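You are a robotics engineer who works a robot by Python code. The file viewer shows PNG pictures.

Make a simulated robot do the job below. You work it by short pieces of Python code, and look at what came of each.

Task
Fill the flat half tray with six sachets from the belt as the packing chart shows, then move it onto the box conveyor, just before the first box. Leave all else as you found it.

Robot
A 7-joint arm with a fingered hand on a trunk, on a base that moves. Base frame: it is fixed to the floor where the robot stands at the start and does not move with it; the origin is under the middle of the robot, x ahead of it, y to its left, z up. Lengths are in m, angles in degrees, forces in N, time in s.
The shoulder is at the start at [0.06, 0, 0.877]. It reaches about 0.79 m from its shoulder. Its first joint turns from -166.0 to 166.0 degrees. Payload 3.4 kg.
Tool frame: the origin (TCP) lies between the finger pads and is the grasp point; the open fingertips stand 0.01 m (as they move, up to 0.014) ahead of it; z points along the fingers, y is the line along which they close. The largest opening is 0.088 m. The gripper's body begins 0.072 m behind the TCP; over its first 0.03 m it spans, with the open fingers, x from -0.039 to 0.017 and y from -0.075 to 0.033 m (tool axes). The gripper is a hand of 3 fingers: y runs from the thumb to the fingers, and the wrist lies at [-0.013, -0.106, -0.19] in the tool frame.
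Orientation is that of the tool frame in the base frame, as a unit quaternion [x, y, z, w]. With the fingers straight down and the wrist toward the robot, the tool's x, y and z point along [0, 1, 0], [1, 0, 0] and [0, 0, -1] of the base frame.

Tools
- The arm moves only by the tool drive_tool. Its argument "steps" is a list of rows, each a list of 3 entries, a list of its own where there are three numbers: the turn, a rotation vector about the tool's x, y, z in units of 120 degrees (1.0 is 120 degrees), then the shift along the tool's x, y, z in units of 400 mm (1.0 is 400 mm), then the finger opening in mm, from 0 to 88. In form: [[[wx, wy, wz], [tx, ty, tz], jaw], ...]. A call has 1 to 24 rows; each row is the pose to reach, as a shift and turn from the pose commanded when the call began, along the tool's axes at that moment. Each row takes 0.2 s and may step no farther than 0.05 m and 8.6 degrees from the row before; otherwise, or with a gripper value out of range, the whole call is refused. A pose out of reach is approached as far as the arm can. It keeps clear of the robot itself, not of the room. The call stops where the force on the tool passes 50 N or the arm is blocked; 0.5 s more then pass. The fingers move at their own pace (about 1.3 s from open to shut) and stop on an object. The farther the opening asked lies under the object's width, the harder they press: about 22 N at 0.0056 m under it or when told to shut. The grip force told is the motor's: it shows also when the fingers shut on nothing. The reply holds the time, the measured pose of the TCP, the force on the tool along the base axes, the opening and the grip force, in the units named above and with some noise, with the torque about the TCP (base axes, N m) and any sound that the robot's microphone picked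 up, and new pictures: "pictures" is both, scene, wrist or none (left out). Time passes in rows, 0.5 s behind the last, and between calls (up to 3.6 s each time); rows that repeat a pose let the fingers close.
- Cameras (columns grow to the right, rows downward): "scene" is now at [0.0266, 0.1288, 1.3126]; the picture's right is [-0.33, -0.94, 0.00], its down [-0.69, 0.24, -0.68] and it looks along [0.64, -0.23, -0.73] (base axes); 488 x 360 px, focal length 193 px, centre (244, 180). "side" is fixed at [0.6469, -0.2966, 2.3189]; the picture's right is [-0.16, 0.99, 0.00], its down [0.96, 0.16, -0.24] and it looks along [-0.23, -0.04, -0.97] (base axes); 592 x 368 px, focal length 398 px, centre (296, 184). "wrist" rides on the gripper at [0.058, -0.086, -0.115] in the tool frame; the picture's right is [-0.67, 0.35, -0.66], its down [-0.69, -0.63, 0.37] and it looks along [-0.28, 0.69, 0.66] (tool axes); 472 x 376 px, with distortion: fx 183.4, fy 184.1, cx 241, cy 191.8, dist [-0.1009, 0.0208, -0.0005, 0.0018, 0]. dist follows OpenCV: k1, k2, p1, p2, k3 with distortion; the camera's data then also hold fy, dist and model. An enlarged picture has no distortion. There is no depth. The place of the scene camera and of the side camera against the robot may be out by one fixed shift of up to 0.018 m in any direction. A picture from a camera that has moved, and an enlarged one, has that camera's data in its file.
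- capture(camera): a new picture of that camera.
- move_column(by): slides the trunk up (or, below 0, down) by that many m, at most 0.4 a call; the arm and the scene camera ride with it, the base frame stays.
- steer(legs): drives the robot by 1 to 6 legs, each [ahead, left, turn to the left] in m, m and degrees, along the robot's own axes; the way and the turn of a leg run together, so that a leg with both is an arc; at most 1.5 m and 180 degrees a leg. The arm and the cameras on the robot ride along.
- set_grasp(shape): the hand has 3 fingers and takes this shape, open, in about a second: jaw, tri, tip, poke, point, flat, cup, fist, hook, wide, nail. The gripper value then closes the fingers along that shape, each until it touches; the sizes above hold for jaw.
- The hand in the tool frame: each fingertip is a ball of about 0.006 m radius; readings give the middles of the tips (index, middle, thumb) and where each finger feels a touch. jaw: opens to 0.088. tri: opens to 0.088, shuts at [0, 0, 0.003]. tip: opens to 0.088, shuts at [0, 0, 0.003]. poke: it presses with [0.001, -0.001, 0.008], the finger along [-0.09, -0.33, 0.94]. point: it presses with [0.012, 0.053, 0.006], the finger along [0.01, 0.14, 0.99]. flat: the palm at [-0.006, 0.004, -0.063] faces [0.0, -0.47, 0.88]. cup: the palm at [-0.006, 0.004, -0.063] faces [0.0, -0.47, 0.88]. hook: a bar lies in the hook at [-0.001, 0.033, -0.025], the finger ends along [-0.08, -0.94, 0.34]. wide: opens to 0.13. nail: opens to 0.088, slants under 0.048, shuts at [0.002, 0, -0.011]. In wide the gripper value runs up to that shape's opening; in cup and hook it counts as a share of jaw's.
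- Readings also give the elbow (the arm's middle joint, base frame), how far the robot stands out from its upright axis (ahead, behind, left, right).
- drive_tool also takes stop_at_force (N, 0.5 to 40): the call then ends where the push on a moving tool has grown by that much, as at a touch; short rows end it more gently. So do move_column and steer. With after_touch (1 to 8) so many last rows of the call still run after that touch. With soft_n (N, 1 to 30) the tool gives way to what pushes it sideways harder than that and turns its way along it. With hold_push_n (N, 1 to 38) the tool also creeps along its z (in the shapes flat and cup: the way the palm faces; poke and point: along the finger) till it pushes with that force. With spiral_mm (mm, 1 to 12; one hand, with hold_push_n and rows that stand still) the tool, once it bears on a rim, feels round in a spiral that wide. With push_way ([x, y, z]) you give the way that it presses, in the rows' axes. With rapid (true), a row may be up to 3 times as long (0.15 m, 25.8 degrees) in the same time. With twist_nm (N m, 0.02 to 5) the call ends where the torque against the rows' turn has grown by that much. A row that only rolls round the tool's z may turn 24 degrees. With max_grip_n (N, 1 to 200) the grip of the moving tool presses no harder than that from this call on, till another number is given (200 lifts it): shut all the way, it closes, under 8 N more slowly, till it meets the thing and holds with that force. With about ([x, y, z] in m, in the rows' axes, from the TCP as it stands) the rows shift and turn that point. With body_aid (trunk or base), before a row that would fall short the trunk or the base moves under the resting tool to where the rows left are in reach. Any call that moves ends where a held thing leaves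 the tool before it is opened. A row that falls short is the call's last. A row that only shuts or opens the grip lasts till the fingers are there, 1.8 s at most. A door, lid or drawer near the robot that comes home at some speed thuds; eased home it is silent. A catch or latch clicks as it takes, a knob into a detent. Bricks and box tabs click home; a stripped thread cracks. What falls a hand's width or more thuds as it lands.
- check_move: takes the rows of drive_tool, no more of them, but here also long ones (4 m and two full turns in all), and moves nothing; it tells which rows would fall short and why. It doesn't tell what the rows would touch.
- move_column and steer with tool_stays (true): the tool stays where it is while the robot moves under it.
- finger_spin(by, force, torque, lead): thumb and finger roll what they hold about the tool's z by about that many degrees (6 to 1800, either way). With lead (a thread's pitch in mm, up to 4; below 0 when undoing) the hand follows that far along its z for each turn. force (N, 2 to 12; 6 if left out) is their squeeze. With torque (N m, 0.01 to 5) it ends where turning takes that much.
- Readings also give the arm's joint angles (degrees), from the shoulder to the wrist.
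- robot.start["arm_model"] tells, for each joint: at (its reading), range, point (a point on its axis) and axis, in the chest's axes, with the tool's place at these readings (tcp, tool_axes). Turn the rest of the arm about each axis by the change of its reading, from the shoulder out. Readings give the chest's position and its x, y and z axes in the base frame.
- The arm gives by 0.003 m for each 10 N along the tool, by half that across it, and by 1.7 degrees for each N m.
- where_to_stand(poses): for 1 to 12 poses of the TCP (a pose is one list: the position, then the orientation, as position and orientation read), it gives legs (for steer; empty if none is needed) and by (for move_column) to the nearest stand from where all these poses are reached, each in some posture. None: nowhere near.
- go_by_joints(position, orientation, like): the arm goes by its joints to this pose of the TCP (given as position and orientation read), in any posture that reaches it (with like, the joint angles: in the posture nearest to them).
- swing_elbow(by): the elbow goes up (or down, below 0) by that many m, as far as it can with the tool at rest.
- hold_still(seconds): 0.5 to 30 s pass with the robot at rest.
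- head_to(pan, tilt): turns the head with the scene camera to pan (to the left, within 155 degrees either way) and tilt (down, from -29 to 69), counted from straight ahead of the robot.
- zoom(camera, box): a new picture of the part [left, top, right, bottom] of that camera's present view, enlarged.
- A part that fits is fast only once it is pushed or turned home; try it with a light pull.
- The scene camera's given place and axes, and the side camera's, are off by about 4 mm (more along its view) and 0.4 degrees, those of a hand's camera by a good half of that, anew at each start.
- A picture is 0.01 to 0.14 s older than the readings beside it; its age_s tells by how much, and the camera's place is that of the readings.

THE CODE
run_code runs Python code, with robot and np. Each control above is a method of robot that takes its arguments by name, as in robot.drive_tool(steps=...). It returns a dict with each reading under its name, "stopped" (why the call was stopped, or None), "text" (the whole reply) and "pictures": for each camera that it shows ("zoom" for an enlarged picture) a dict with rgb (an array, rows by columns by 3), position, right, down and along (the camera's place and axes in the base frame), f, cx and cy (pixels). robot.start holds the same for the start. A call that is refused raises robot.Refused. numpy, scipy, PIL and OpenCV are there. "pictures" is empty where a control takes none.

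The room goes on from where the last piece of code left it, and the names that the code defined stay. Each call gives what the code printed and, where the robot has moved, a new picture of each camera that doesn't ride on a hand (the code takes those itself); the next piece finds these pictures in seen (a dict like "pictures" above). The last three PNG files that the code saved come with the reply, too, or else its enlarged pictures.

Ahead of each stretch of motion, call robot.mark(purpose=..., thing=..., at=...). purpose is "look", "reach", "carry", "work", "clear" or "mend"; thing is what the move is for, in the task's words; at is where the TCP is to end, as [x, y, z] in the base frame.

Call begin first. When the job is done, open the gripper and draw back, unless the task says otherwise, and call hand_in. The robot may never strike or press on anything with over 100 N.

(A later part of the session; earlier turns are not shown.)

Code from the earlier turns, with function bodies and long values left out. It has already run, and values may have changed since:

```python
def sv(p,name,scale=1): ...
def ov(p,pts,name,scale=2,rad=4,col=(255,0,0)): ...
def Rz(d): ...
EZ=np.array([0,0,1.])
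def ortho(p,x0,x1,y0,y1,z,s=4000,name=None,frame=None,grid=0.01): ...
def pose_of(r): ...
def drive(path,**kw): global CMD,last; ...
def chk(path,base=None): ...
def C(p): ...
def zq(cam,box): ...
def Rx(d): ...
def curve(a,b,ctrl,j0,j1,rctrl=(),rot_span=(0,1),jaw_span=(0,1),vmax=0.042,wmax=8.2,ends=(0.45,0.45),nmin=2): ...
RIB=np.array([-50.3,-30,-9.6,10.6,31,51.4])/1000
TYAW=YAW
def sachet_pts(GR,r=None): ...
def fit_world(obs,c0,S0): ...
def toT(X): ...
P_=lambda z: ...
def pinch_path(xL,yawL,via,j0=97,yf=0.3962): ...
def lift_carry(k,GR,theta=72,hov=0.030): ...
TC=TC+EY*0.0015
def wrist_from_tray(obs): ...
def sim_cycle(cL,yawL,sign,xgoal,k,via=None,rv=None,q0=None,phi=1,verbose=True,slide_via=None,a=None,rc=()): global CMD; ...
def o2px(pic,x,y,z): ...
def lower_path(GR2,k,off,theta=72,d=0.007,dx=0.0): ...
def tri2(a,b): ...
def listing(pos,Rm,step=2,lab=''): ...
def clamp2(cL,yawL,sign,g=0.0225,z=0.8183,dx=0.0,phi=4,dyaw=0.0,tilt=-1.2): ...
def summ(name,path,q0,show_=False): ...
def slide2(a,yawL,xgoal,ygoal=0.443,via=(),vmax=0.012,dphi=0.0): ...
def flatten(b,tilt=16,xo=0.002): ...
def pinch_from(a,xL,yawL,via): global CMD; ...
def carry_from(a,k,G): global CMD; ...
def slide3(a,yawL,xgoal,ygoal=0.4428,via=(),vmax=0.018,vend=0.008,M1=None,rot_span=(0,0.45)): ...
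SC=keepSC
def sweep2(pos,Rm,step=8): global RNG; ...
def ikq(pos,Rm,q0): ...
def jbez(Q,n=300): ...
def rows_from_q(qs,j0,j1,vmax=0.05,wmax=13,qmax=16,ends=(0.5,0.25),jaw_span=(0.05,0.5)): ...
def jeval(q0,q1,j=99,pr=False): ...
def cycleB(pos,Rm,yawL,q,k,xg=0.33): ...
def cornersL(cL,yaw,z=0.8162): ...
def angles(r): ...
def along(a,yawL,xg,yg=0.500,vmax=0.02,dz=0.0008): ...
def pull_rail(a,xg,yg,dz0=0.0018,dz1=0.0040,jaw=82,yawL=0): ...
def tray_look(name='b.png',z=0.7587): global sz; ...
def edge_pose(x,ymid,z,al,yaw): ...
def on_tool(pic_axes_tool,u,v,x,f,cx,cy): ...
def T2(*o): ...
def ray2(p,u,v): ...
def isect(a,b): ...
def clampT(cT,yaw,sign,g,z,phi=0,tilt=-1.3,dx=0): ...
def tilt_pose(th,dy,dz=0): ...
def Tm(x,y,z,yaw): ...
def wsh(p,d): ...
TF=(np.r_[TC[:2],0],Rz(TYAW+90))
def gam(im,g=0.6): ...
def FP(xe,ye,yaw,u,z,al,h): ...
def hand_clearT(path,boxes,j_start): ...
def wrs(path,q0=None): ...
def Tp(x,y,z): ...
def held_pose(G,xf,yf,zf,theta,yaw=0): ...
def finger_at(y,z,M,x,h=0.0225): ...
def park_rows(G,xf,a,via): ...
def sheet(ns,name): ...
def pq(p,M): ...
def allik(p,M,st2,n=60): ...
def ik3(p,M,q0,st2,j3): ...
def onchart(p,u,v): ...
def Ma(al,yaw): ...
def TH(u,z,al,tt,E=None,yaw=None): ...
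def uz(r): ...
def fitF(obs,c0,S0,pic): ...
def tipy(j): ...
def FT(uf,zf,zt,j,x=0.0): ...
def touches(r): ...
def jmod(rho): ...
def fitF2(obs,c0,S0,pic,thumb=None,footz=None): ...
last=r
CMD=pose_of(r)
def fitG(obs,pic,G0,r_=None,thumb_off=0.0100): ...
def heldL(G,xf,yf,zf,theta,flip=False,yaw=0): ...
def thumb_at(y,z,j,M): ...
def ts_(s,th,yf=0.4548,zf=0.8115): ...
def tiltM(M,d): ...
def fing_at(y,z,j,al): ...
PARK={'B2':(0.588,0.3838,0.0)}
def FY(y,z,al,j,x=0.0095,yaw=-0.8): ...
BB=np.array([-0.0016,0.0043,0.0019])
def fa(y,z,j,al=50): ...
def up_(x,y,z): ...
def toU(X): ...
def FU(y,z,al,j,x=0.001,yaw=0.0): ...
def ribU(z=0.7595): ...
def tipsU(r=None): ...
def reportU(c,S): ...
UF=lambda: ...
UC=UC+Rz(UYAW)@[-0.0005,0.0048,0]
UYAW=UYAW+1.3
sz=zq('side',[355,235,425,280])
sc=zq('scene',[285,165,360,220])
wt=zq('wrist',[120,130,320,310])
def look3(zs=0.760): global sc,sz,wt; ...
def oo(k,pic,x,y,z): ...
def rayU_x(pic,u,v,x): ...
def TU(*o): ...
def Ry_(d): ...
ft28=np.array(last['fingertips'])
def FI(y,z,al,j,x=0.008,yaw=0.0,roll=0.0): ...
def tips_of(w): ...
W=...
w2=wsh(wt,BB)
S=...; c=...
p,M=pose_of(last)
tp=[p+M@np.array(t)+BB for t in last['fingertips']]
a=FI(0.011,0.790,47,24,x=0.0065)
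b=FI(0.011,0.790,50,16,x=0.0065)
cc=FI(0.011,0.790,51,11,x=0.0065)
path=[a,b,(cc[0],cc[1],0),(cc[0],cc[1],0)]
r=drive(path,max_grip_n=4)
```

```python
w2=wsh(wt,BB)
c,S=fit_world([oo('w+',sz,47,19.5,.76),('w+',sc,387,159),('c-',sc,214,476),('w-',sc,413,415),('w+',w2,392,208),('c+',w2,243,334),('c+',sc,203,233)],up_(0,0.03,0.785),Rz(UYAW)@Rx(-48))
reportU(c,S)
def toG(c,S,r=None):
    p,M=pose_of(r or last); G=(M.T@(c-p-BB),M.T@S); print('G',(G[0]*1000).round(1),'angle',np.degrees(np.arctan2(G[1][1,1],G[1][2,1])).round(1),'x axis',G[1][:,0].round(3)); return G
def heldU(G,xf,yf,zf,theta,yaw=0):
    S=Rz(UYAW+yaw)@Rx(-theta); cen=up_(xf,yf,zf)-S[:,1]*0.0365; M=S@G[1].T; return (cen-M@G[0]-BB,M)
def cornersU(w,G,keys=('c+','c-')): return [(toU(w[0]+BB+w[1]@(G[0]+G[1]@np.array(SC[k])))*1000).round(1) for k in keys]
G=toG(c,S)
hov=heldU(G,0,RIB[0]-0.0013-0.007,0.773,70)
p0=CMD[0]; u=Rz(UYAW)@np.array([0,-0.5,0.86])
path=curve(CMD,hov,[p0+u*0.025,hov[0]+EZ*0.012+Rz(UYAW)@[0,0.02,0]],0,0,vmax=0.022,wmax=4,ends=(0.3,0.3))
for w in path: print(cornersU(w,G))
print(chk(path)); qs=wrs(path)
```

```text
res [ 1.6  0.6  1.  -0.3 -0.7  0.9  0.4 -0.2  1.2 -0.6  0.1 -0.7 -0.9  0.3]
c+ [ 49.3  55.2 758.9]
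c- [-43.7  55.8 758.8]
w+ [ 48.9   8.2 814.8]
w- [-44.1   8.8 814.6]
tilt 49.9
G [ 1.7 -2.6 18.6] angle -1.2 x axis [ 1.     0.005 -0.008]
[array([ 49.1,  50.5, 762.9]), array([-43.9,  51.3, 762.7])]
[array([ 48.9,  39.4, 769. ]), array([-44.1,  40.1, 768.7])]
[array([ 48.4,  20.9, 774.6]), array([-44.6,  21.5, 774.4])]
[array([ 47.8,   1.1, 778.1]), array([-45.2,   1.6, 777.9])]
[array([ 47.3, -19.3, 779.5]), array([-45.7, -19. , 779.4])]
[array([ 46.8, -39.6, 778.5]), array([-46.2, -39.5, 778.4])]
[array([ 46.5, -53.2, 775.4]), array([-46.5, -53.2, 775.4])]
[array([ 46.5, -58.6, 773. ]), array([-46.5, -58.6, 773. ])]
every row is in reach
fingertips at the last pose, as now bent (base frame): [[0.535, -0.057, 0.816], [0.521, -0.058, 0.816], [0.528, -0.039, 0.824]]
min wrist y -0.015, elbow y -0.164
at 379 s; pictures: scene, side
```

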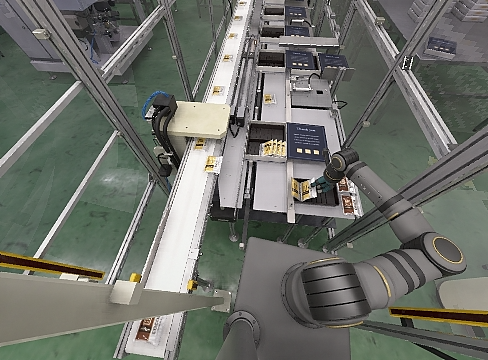

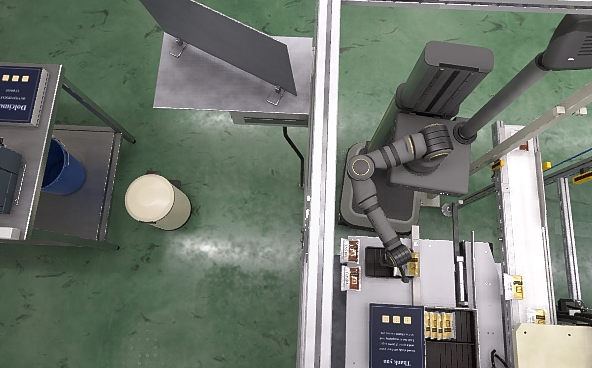

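```python
u=Rz(UYAW)@np.array([0,-0.42,0.91]); a=(CMD[0]+u*0.007,CMD[1])
path=[(CMD[0]+u*0.002,CMD[1],0),(*a,0)]+curve(a,hov,[a[0]+u*0.018,hov[0]+EZ*0.010+Rz(UYAW)@[0,0.02,0]],0,0,vmax=0.022,wmax=4,ends=(0.5,0.3))
for w in path: print(cornersU(w,G))
robot.mark(purpose='carry',thing='butter sachet to place 1 in the tray',at=hov[0].tolist())
r=drive(path)
print(touches(r), tipsU())
def look4(G=None,zs=0.760,wb=[110,120,330,340]):
    global sz,sc,wt,w2
    sz=zq('side',[345,230,425,282]); sc=zq('scene',[283,163,363,223]); wt=zq('wrist',wb); w2=wsh(wt,BB)
    gam(ortho(sz,-0.08,0.08,-0.125,0.125,zs,s=4000,frame=UF())).save('a.png')
    tp=[x+BB for x in sachet_pts(G)] if G else []
    ov(C(sc),ribU()[1::2]+tp,'b.png'); ov(w2,ribU()+tp,'c.png')
look4(G)
```

```text
[array([ 49.2,  53.5, 761.3]), array([-43.8,  54.3, 761. ])]
[array([ 49.2,  51.4, 765.8]), array([-43.8,  52.2, 765.5])]
[array([ 49. ,  45.1, 770.1]), array([-43.9,  45.9, 769.9])]
[array([ 48.7,  30.7, 774.6]), array([-44.3,  31.3, 774.4])]
[array([ 48.1,   9.4, 777.9]), array([-44.9,   9.9, 777.7])]
[array([ 47.4, -13.5, 779.2]), array([-45.6, -13.2, 779.1])]
[array([ 46.9, -36.8, 778.2]), array([-46.1, -36.6, 778.1])]
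[array([ 46.6, -52.4, 775.3]), array([-46.4, -52.4, 775.3])]
[array([ 46.5, -58.6, 773. ]), array([-46.5, -58.6, 773. ])]
{'time_s': 381.2, 'position': [0.5294, -0.0515, 0.8223], 'orientation': [0.985, 0.055, -0.012, -0.164], 'ft_force': [0.5, -0.9, -0.7], 'gripper_width': 0.007, 'grasp_force': 4.3, 'joint angles': [71.4, 86.8, 82.8, 106.5, 75.3, -91.3, -60.8], 'stopped': None}
[[0.0054, 0.0024, 0.0025], [-0.0096, 0.0017, 0.0036], [-0.0007, -0.0064, 0.002]] [array([  3.8, -84.2, 819.1]), array([-11.1, -84. , 819.3]), array([ -1.1, -66.8, 825.5])]
at 381 s; pictures: scene, side, a.png, b.png, c.png
```

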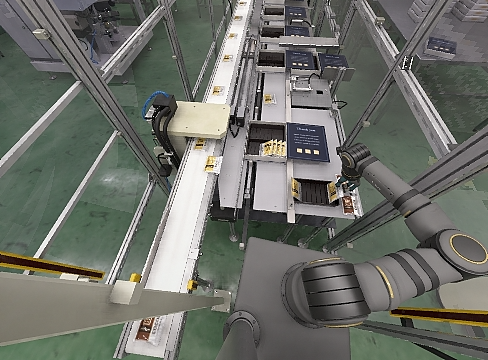

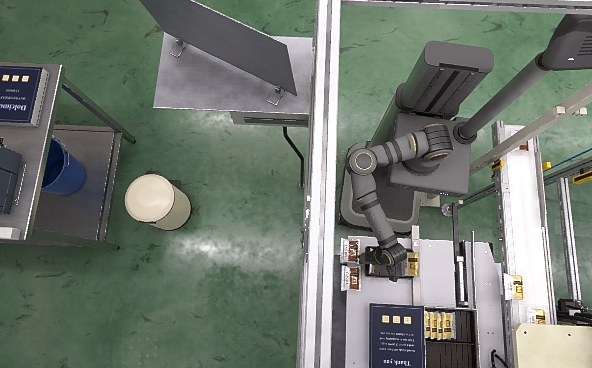

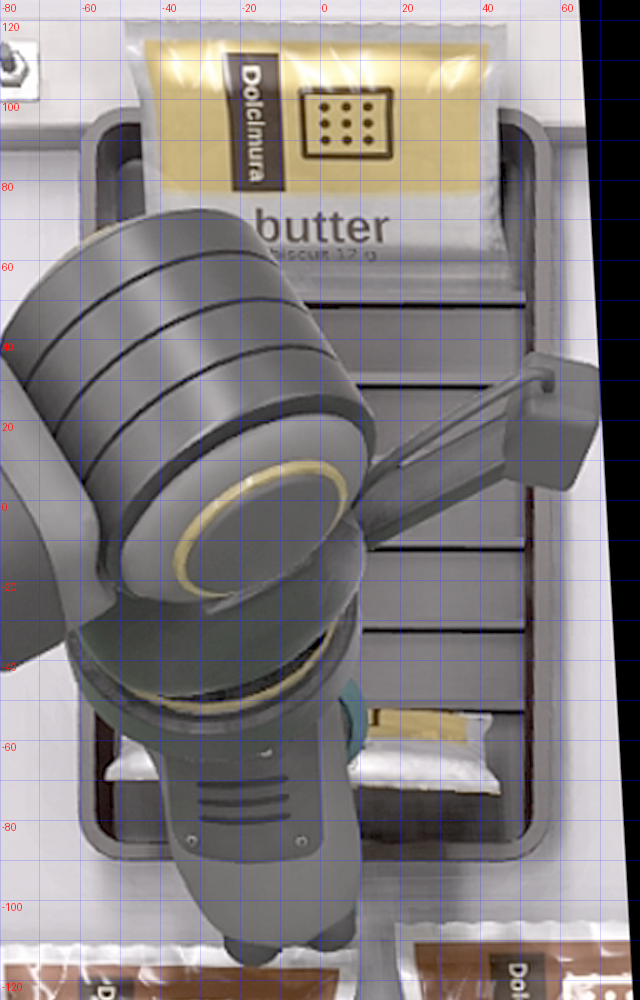

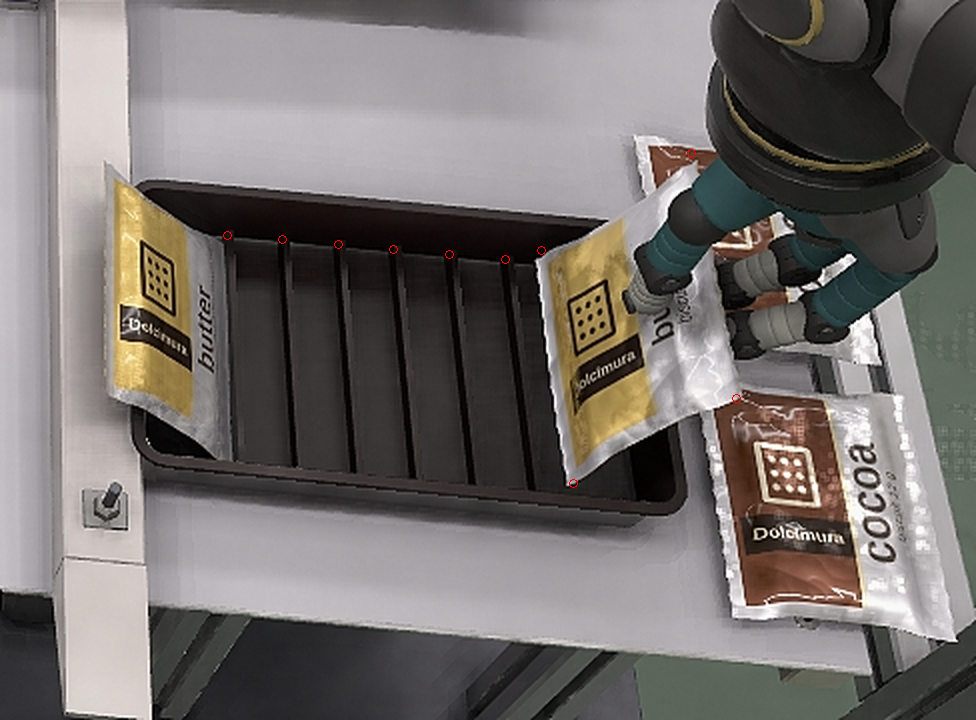

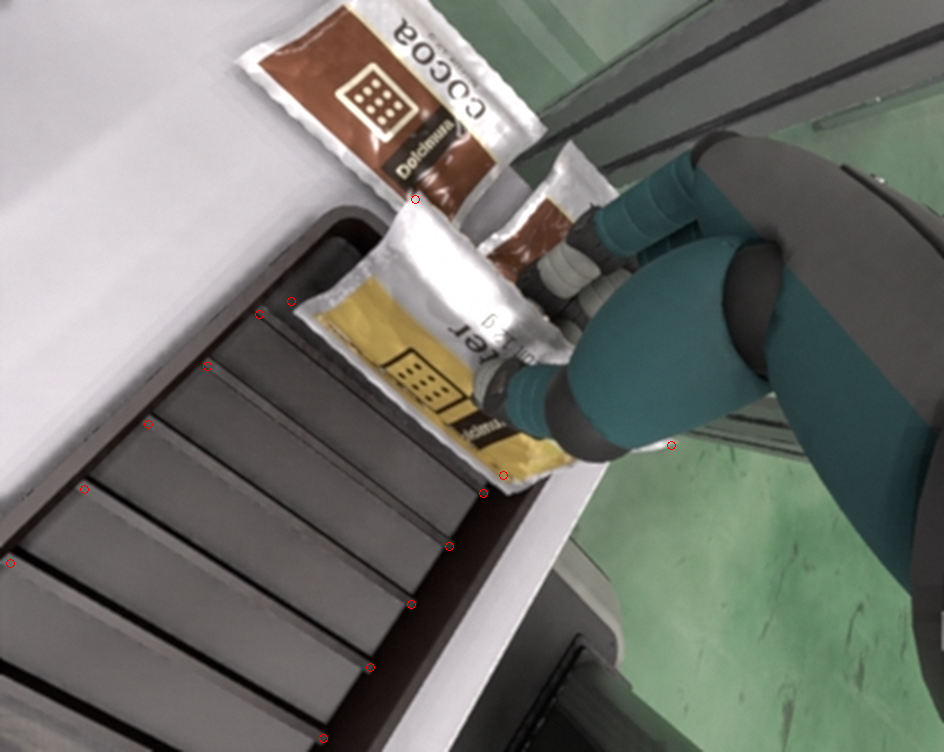

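```python
obs_side=[oo('w+',sz,44,-73.5,.76),oo('w-',sz,-54,-70,.76),oo('c+',sz,42,-53,.76)]
UC=UC+Rz(UYAW)@[0,-0.001,0]
def rib_obs(pic,lst):
    "lst: (rib index, side -1/+1, u, v) of rib-top ends"
    return [(up_(s_*0.0513,RIB[k],0.7597),u,v) for k,s_,u,v in lst]
sv(wt,'c.png',2)
wz=zq('wrist',[105,195,255,345]); sv(wz,'a.png',2)
c,S=fit_world(obs_side+[('c+',sc,537,260),('c-',sc,570,487),('w+',sc,692,163),('w-',sc,741,398),('c+',w2,294,311),('c-',w2,507,494),('w+',w2,413,199)],up_(0,-0.07,0.807),Rz(UYAW)@Rx(-70))
reportU(c,S); G=toG(c,S)
ov(wsh(wz,BB),ribU()+[c+S@SC[k] for k in SC],'b.png')
```

```text
res [ 1.2  0.5  0.3  0.3 -0.9  1.1 -1.   0.8 -0.8  0.2  0.8 -0.4  0.1  0.   0.4  1.   0.4 -0.7  1.3 -0.7]
c+ [ 43.4 -54.9 770.8]
c- [-49.5 -53.3 775.9]
w+ [ 46.6 -84.7 837.3]
w- [-46.3 -83.2 842.4]
tilt 65.9
G [-0.1 -2.7 19.5] angle -5.3 x axis [0.999 0.038 0.039]
at 381 s; pictures: c.png, a.png, b.png
```

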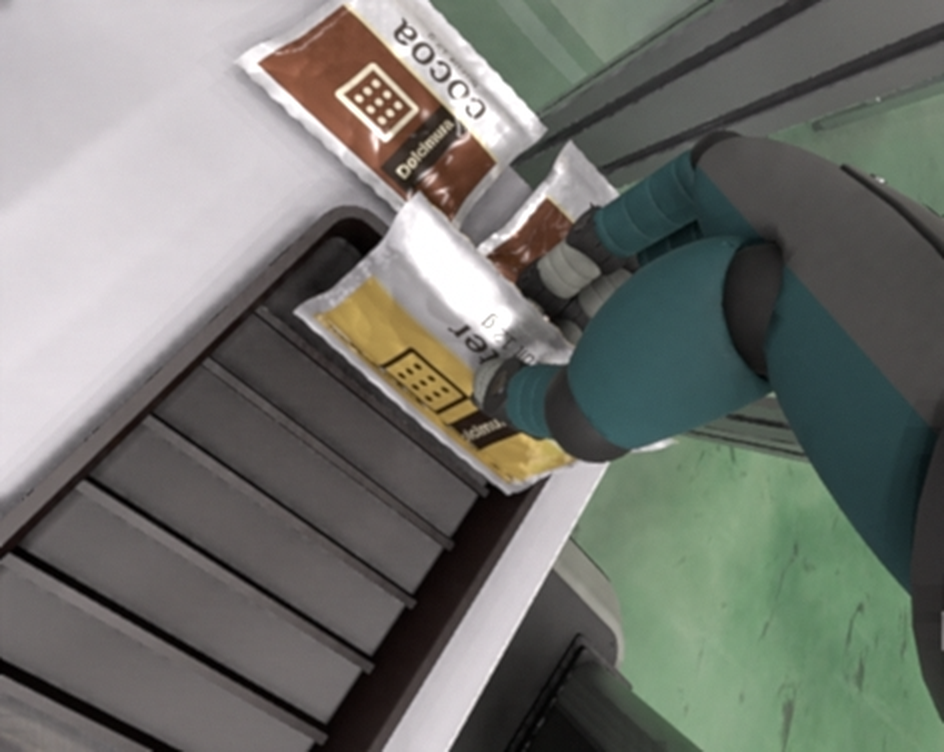

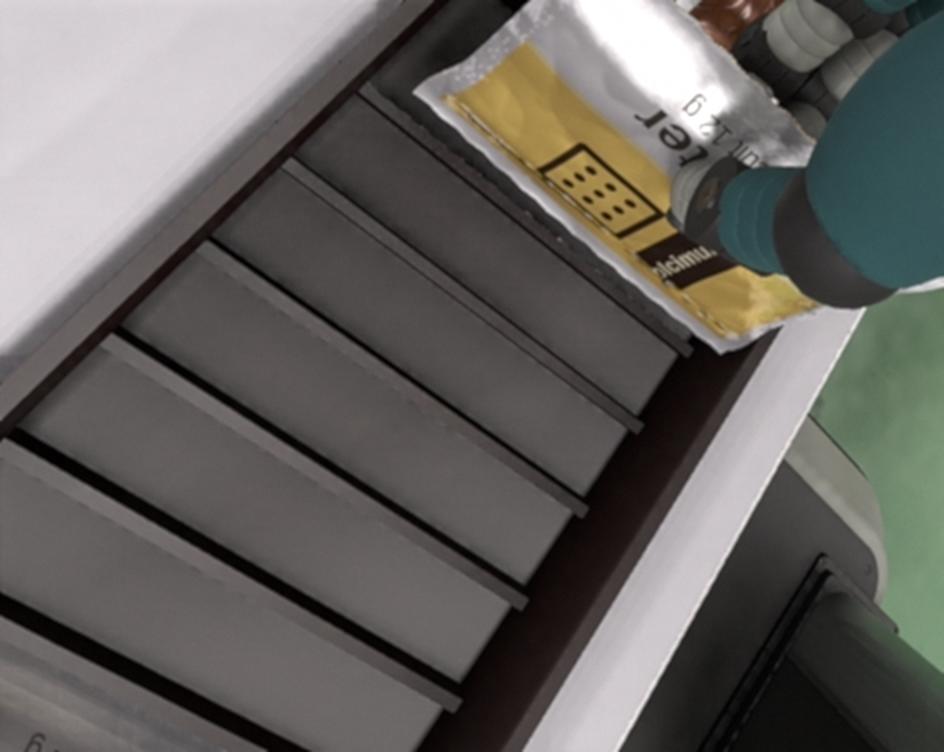

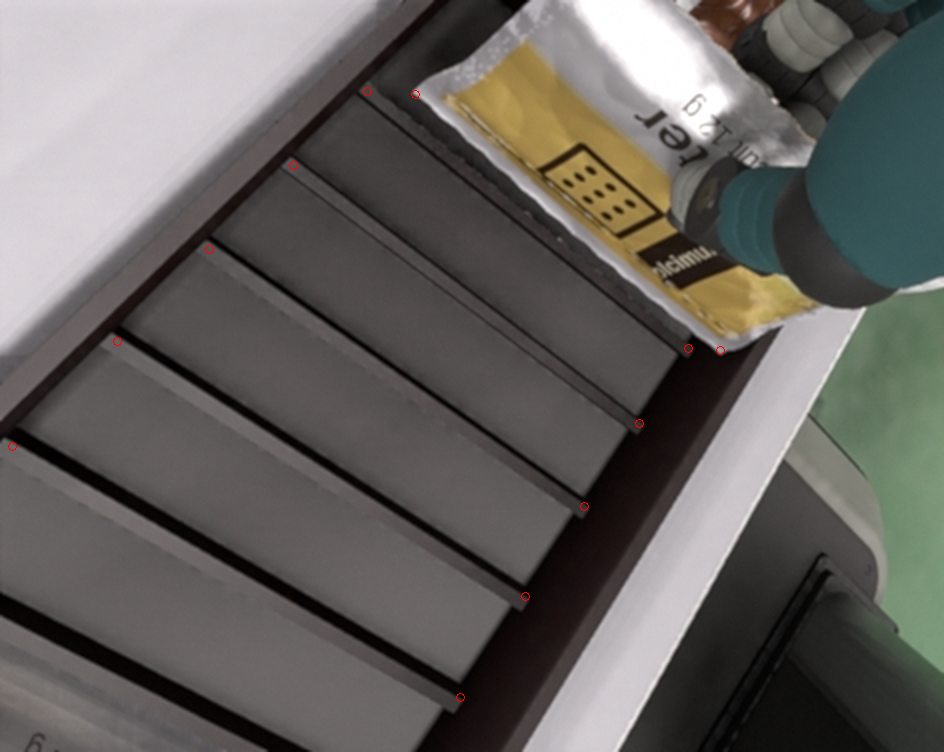

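```python
s5=zq('side',[325,232,395,298])
ortho(s5,-0.09,0.14,-0.17,-0.04,0.7575,s=4500,name='a.png',frame=TF)
print(TF, PARK)
```

```text
(array([ 0.5133, -0.004 ,  0.    ]), array([[-0.1097, -0.994 ,  0.    ],
       [ 0.994 , -0.1097,  0.    ],
       [ 0.    ,  0.    ,  1.    ]])) {'B2': (0.588, 0.3838, 0.0), 'C2': (-0.0263, -0.1483, -0.7), 'C3': (0.076, -0.144, 0.0)}
at 381 s; pictures: a.png
```

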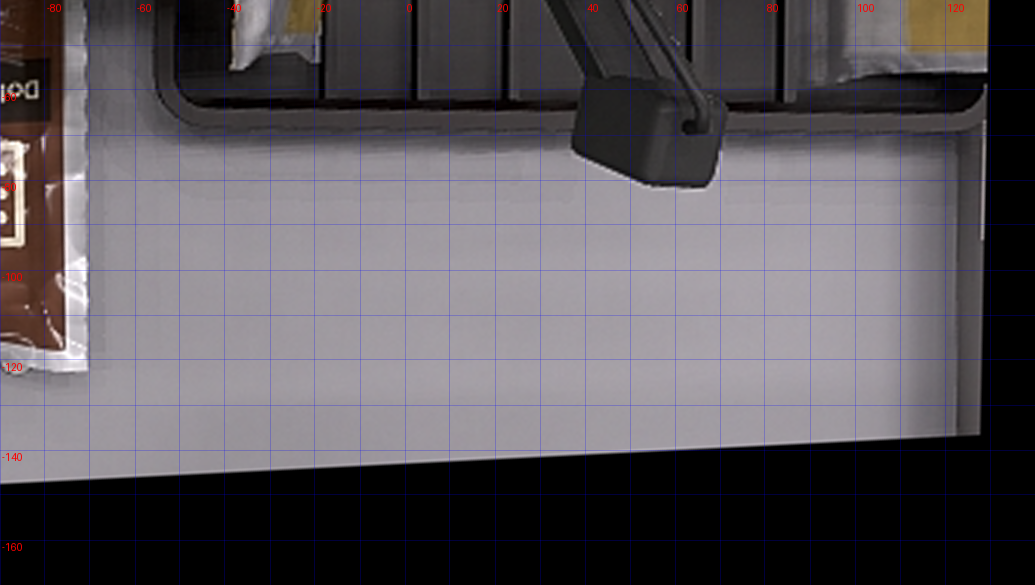

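```python
TT=(TC,Rz(TYAW))
ortho(s5,-0.09,0.14,-0.17,-0.04,0.7585,s=4500,name='a.png',frame=TT)
```

```text
at 381 s; pictures: a.png
```

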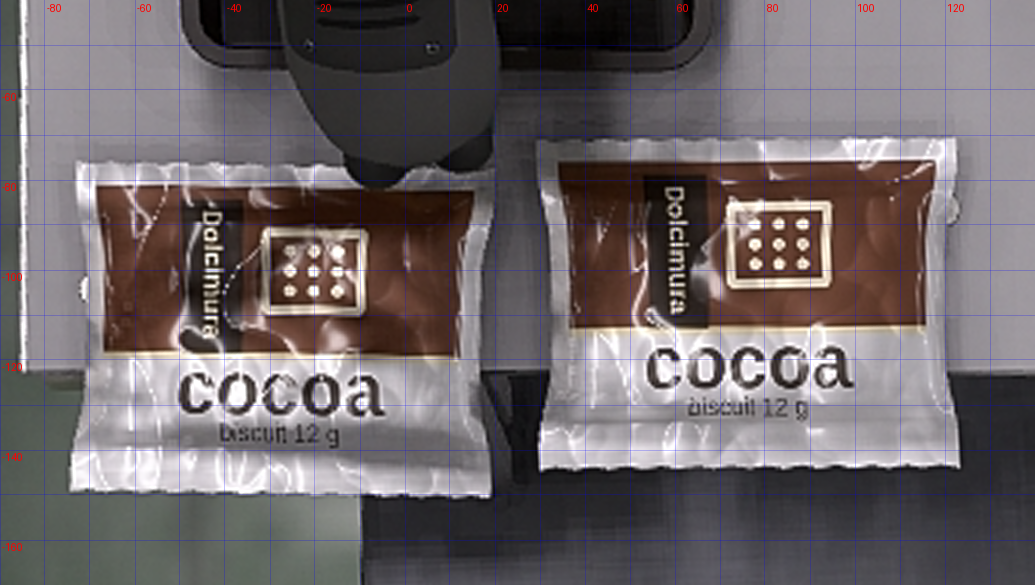

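```python
PARK['C2']=(-0.0272,-0.1495,-0.8); PARK['C3']=(0.0763,-0.1438,0.2)
def lowerU(G,k,theta=70,d=0.0065,zf=0.7578,dx=0.0):
    plc=heldU(G,dx,RIB[k]-0.0013-d,zf,theta); hz=CMD[0][2]-plc[0][2]
    path=curve(CMD,plc,[plc[0]+EZ*hz*0.85],0,0,vmax=0.007,wmax=3,rot_span=(0,0.5),ends=(0.6,0.3))
    for w in path: print(cornersU(w,G))
    return path,plc
def releaseU(a,lean=44,jaw=24,dist=0.034):
    t=np.radians(lean); u=Rz(UYAW)@np.array([0,-np.cos(t),np.sin(t)])
    return [(a[0],a[1],jaw)]+[(a[0]+u*s_*dist,a[1],jaw) for s_ in (0.12,0.35,0.65,1.0)]
path,plc=lowerU(G,0)
robot.mark(purpose='carry',thing='butter sachet into place 1',at=plc[0].tolist())
r=drive(path,stop_at_force=2)
p,M=pose_of(r); print('foot',cornersU((p,M),G))
look4(G)
```

```text
[array([ 44.1, -56.4, 769.9]), array([-48.9, -55.4, 773.5])]
[array([ 45.4, -57.5, 768.6]), array([-47.5, -57.1, 769.9])]
[array([ 46.4, -58.1, 764. ]), array([-46.6, -58.1, 764. ])]
[array([ 46.5, -58.1, 759.7]), array([-46.5, -58.1, 759.7])]
[array([ 46.5, -58.1, 757.8]), array([-46.5, -58.1, 757.8])]
{'time_s': 382.7, 'position': [0.5305, -0.0513, 0.8075], 'orientation': [0.989, 0.067, 0.012, -0.133], 'ft_force': [-0.7, 0.4, 0.0], 'gripper_width': 0.0077, 'grasp_force': 4.1, 'joint angles': [71.5, 86.5, 79.6, 109.8, 69.9, -88.7, -56.9], 'stopped': None}
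foot [array([ 46.7, -57.5, 756.8]), array([-46.3, -57.3, 757.3])]
at 383 s; pictures: scene, side, a.png, b.png, c.png
```

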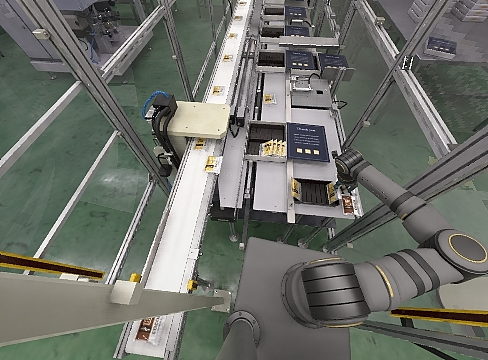

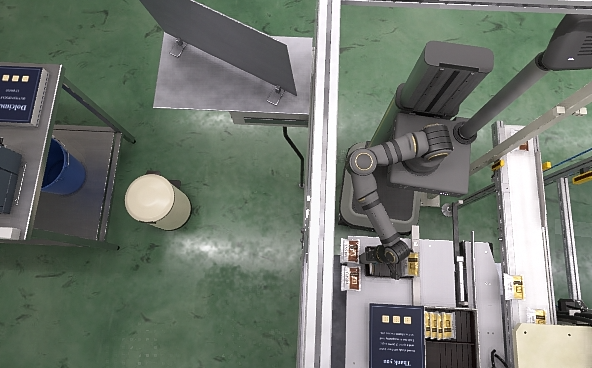

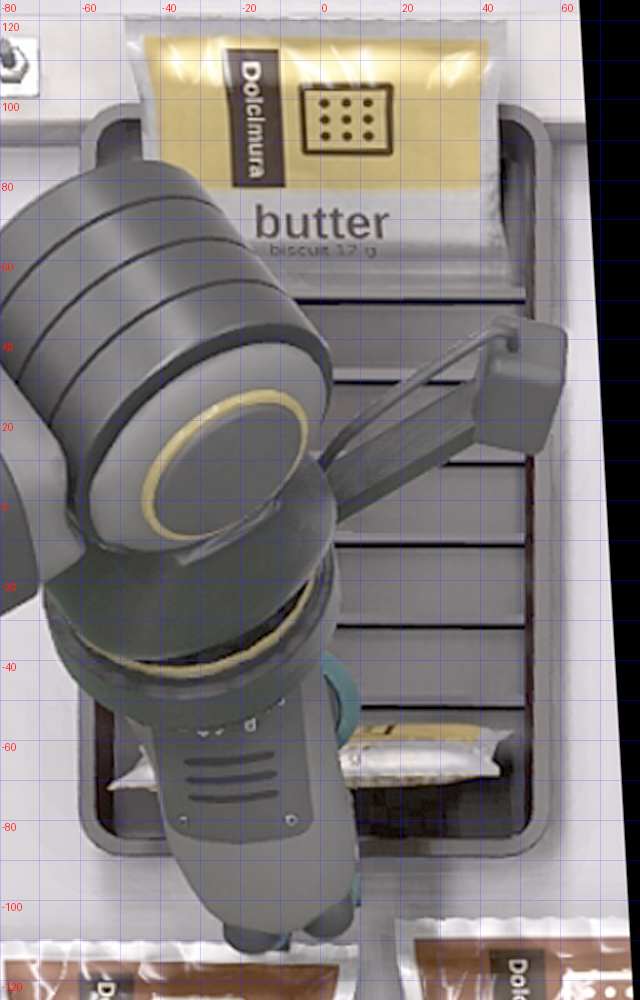

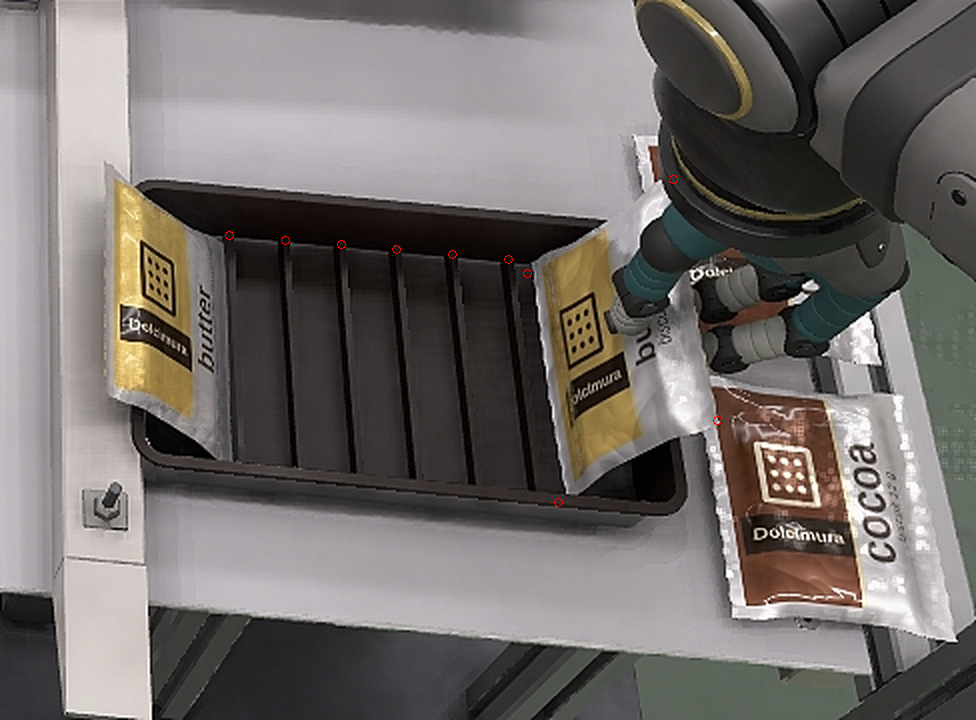

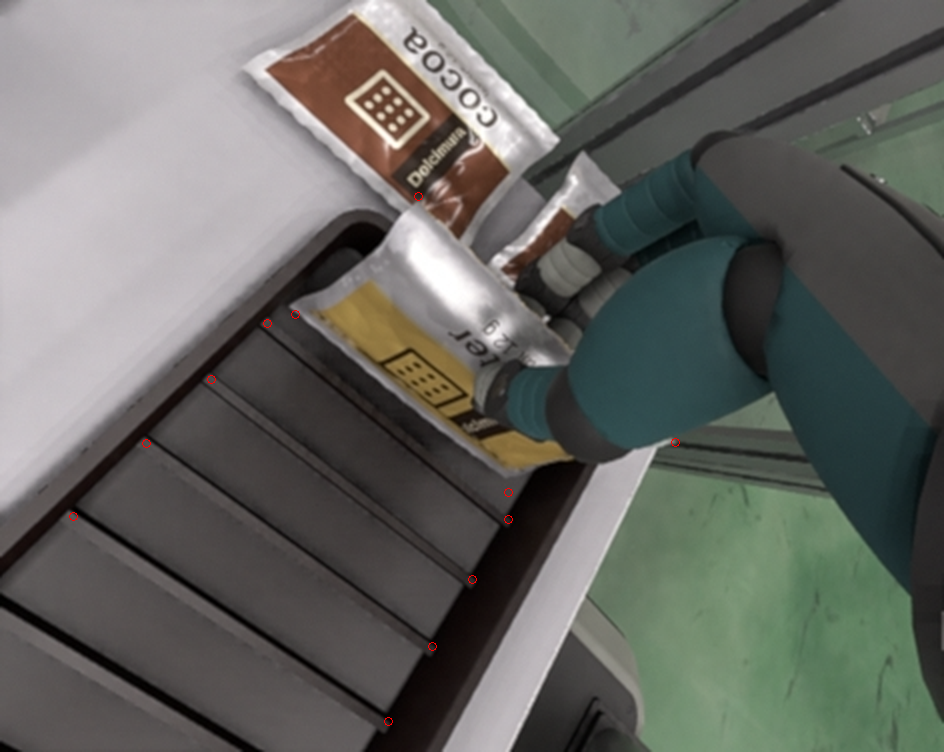

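```python
c,S=fit_world([oo('w+',sz,44,-68.5,.76),oo('w-',sz,-53.5,-72.3,.76),oo('c+',sz,47.5,-57.5,.76),('c+',sc,533,262),('c-',sc,568,492),('c+',w2,290,306),('c-',w2,506,477),('w+',w2,415,203),('w-',sc,712,430)],up_(0,-0.07,0.795),Rz(UYAW)@Rx(-72))
reportU(c,S); G=toG(c,S); print(touches(last),tipsU())
```

```text
res [ 1.1 -0.3  0.7  0.6 -0.4  2.  -0.5  0.1 -1.   2.8  0.4 -0.2 -0.4 -0.1  1.6  0.1  1.5 -1.6]
c+ [ 49.4 -58.  760.8]
c- [-43.4 -60.9 754.9]
w+ [ 45.6 -79.9 830.3]
w- [-47.1 -82.8 824.4]
tilt 72.7
G [ 0.6 -2.7 18.2] angle -2.2 x axis [ 1.    -0.013 -0.02 ]
[[0.0044, 0.0013, 0.0028], [-0.0098, 0.0016, 0.0026], [-0.001, -0.0074, 0.0012]] [array([  5.9, -82.9, 806.1]), array([ -9.7, -83.4, 804.3]), array([ -1.8, -65.4, 810.3])]
at 383 s; pictures: none, as the robot has not moved
```

```python
path=releaseU(CMD)
robot.mark(purpose='clear',thing='butter sachet in place 1',at=path[-1][0].tolist())
r=drive(path)
print(touches(r),tipsU())
look4()
```

```text
{'time_s': 385.0, 'position': [0.533, -0.0742, 0.8304], 'orientation': [0.989, 0.068, 0.014, -0.129], 'ft_force': [-0.1, -0.1, -0.1], 'gripper_width': 0.024, 'grasp_force': 0.2, 'joint angles': [74.1, 85.0, 82.6, 108.7, 71.4, -89.6, -61.4], 'stopped': None}
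[None, None, None] [array([   6. , -117. ,  826.2]), array([  -9.3, -118. ,  824.2]), array([ -0.7, -82.4, 834.8])]
at 385 s; pictures: scene, side, a.png, b.png, c.png
```

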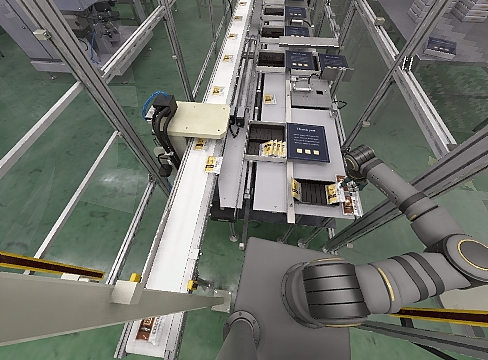

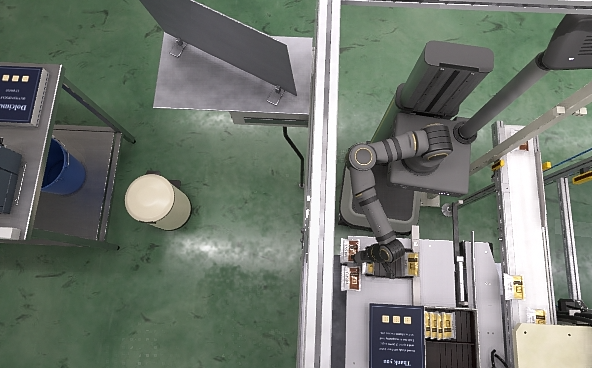

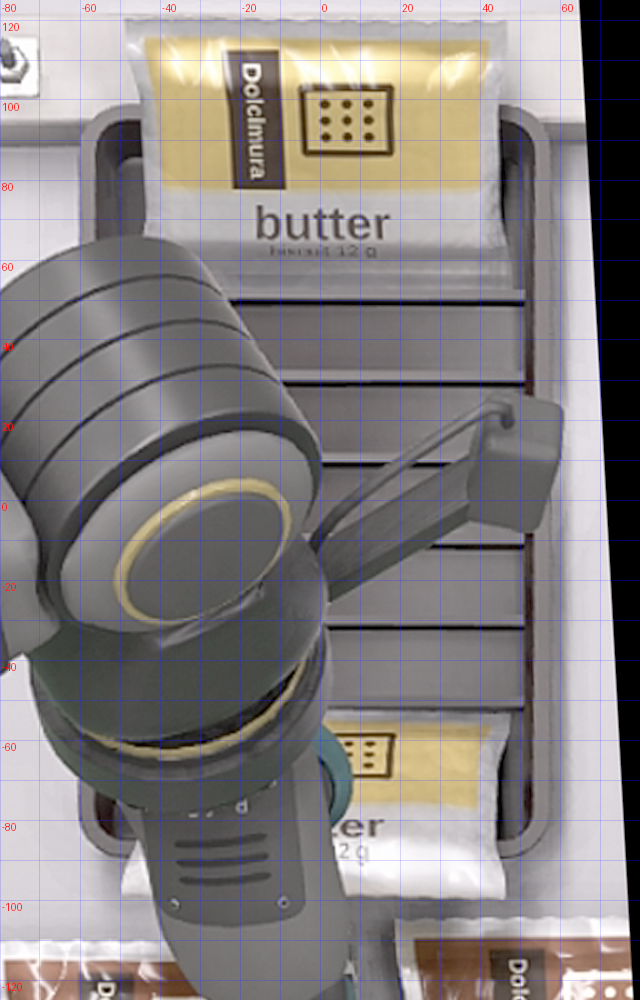

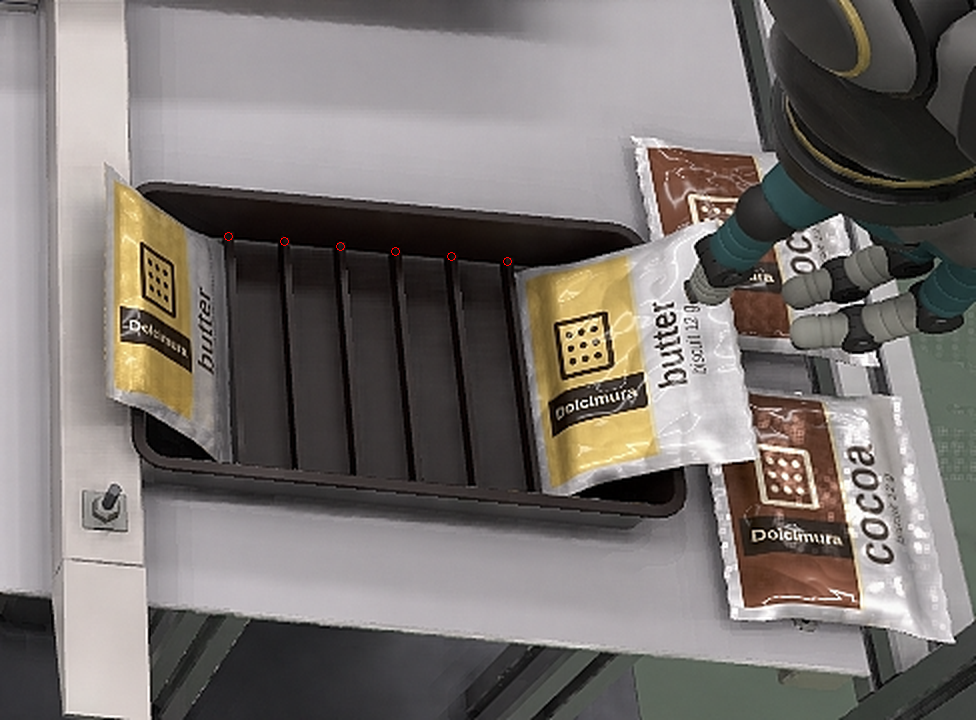

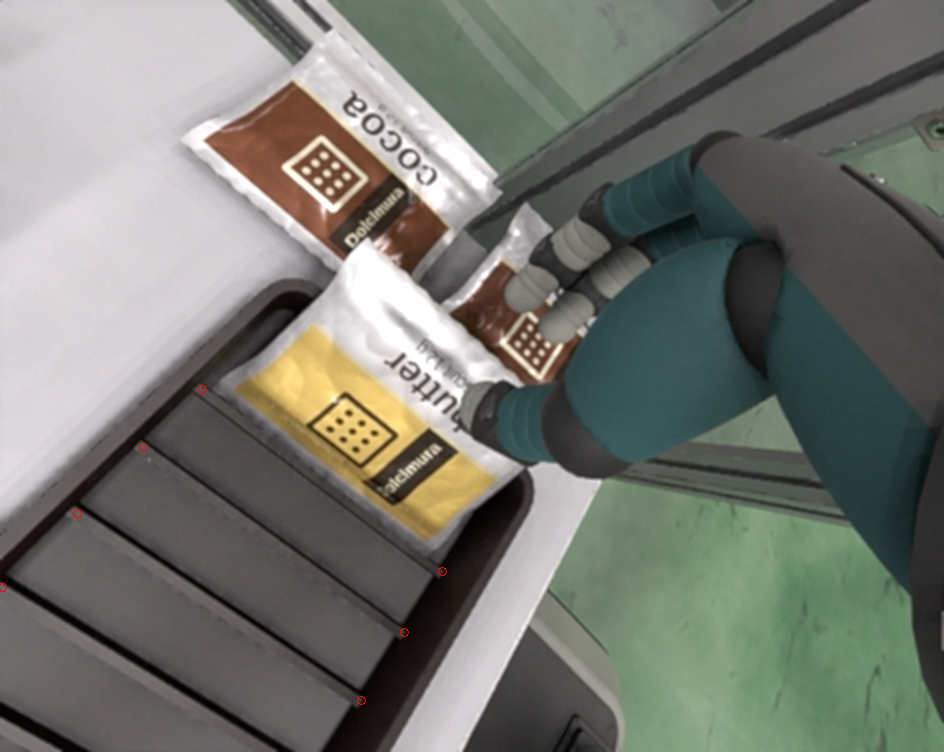

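```python
UZ=[(-.0092,.753,52),(-.006,.748,51),(0,.746,50),(.0055,.7468,49),(.009,.751,48),(.011,.757,48),(.0137,.763,48),(.0158,.7672,48),(.0165,.7686,48)]
def scoop_path(xe,ye,yaw,j0=24):
    pre=FP(xe,ye,yaw,-0.0105,0.757,52,0.022)
    c1=CMD[0]+(pre[0]-CMD[0])*0.55; c1[2]=CMD[0][2]+0.004; c2=pre[0]+EZ*0.035+Rz(TYAW)@[0,-0.006,0]
    return curve(CMD,pre,[c1,c2],30,30,vmax=0.025,wmax=5,ends=(0.4,0.25))+[(*FP(xe,ye,yaw,u,z,al,0.022),30) for u,z,al in UZ]
def tipsT(w):
    ft=ft28+np.array([[0,1,0],[0,1,0],[0,-1,0]])*(w[2]-28.3)/2000
    return [(toT(w[0]+w[1]@t+BB)*1000).round(1) for t in ft]
path=scoop_path(*PARK['C2'])
for w in path: print(tipsT(w))
print(chk(path)); qs=wrs(path)
```

```text
[array([ 12.6, -97. , 825.2]), array([ -2.4, -98.2, 826.1]), array([  5.8, -57.5, 838.3])]
[array([   4.8, -113.4,  822.1]), array([ -10.1, -114.5,  823. ]), array([ -1.7, -74.5, 837.2])]
[array([  -4.6, -133.3,  812.4]), array([ -19.5, -134.4,  813.3]), array([-10.8, -95.8, 830.8])]
[array([ -11.9, -148.2,  798.4]), array([ -26.8, -149.4,  799.4]), array([ -17.7, -112.4,  819.9])]
[array([ -17.2, -157.8,  779.9]), array([ -32.2, -158.9,  781. ]), array([ -22.6, -123.9,  804.6])]
[array([ -19.3, -159.6,  763.7]), array([ -34.2, -160.7,  764.7]), array([ -24.4, -127.2,  790.2])]
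[array([ -19.5, -158.7,  757.2]), array([ -34.4, -159.8,  758.3]), array([ -24.5, -126.8,  784.4])]
[array([ -19.5, -157.4,  753.2]), array([ -34.4, -158.5,  754.3]), array([ -24.5, -125.5,  780.4])]
[array([ -19.5, -154.2,  748.2]), array([ -34.4, -155.4,  749.3]), array([ -24.4, -122.8,  775.9])]
[array([ -19.4, -148.2,  746.3]), array([ -34.3, -149.4,  747.3]), array([ -24.3, -117.3,  774.5])]
[array([ -19.3, -142.7,  747.1]), array([ -34.2, -143.9,  748.1]), array([ -24.3, -112.3,  775.9])]
[array([ -19.3, -139.2,  751.3]), array([ -34.2, -140.4,  752.3]), array([ -24.2, -109.3,  780.6])]
[array([ -19.2, -137.2,  757.3]), array([ -34.1, -138.4,  758.3]), array([ -24.2, -107.3,  786.6])]
[array([ -19.2, -134.5,  763.3]), array([ -34.1, -135.7,  764.3]), array([ -24.2, -104.6,  792.6])]
[array([ -19.2, -132.4,  767.5]), array([ -34.1, -133.6,  768.5]), array([ -24.1, -102.5,  796.8])]
[array([ -19.2, -131.7,  768.9]), array([ -34.1, -132.9,  769.9]), array([ -24.1, -101.8,  798.2])]
every row is in reach
fingertips at the last pose, as now bent (base frame): [[0.509, -0.138, 0.769], [0.495, -0.141, 0.768], [0.502, -0.113, 0.794]]
min wrist y -0.189, elbow y -0.184
at 385 s; pictures: scene, side
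```

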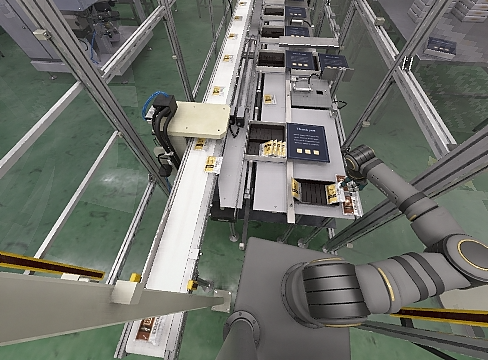

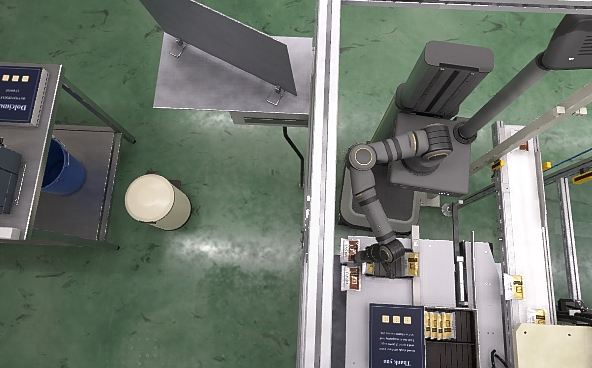

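```python
robot.mark(purpose='reach',thing='cocoa sachet for place 2',at=path[-1][0].tolist())
r=drive(path)
def lookT(z=0.76):
    global sz,sc,wt,w2
    sz=zq('side',[325,232,405,290]); sc=zq('scene',[305,165,385,225]); wt=zq('wrist',[110,120,330,340]); w2=wsh(wt,BB)
    ortho(sz,-0.09,0.14,-0.17,-0.02,z,s=4500,name='a.png',frame=TT); sv(sc,'b.png',2); sv(wt,'c.png',2)
print(touches(r),tipsT((*pose_of(r),30)))
lookT()
```

```text
{'time_s': 388.9, 'position': [0.5027, -0.1287, 0.7833], 'orientation': [0.932, 0.043, -0.019, -0.358], 'ft_force': [0.3, 0.6, 0.0], 'gripper_width': 0.0296, 'grasp_force': 0.0, 'joint angles': [84.2, 95.3, 83.4, 90.5, 89.6, -83.7, -89.1], 'stopped': None}
[None, None, None] [array([ -19.9, -131.3,  768.5]), array([ -34.8, -132.5,  769.6]), array([ -24.6, -101.4,  797.9])]
at 389 s; pictures: scene, side, a.png, b.png, c.png
```

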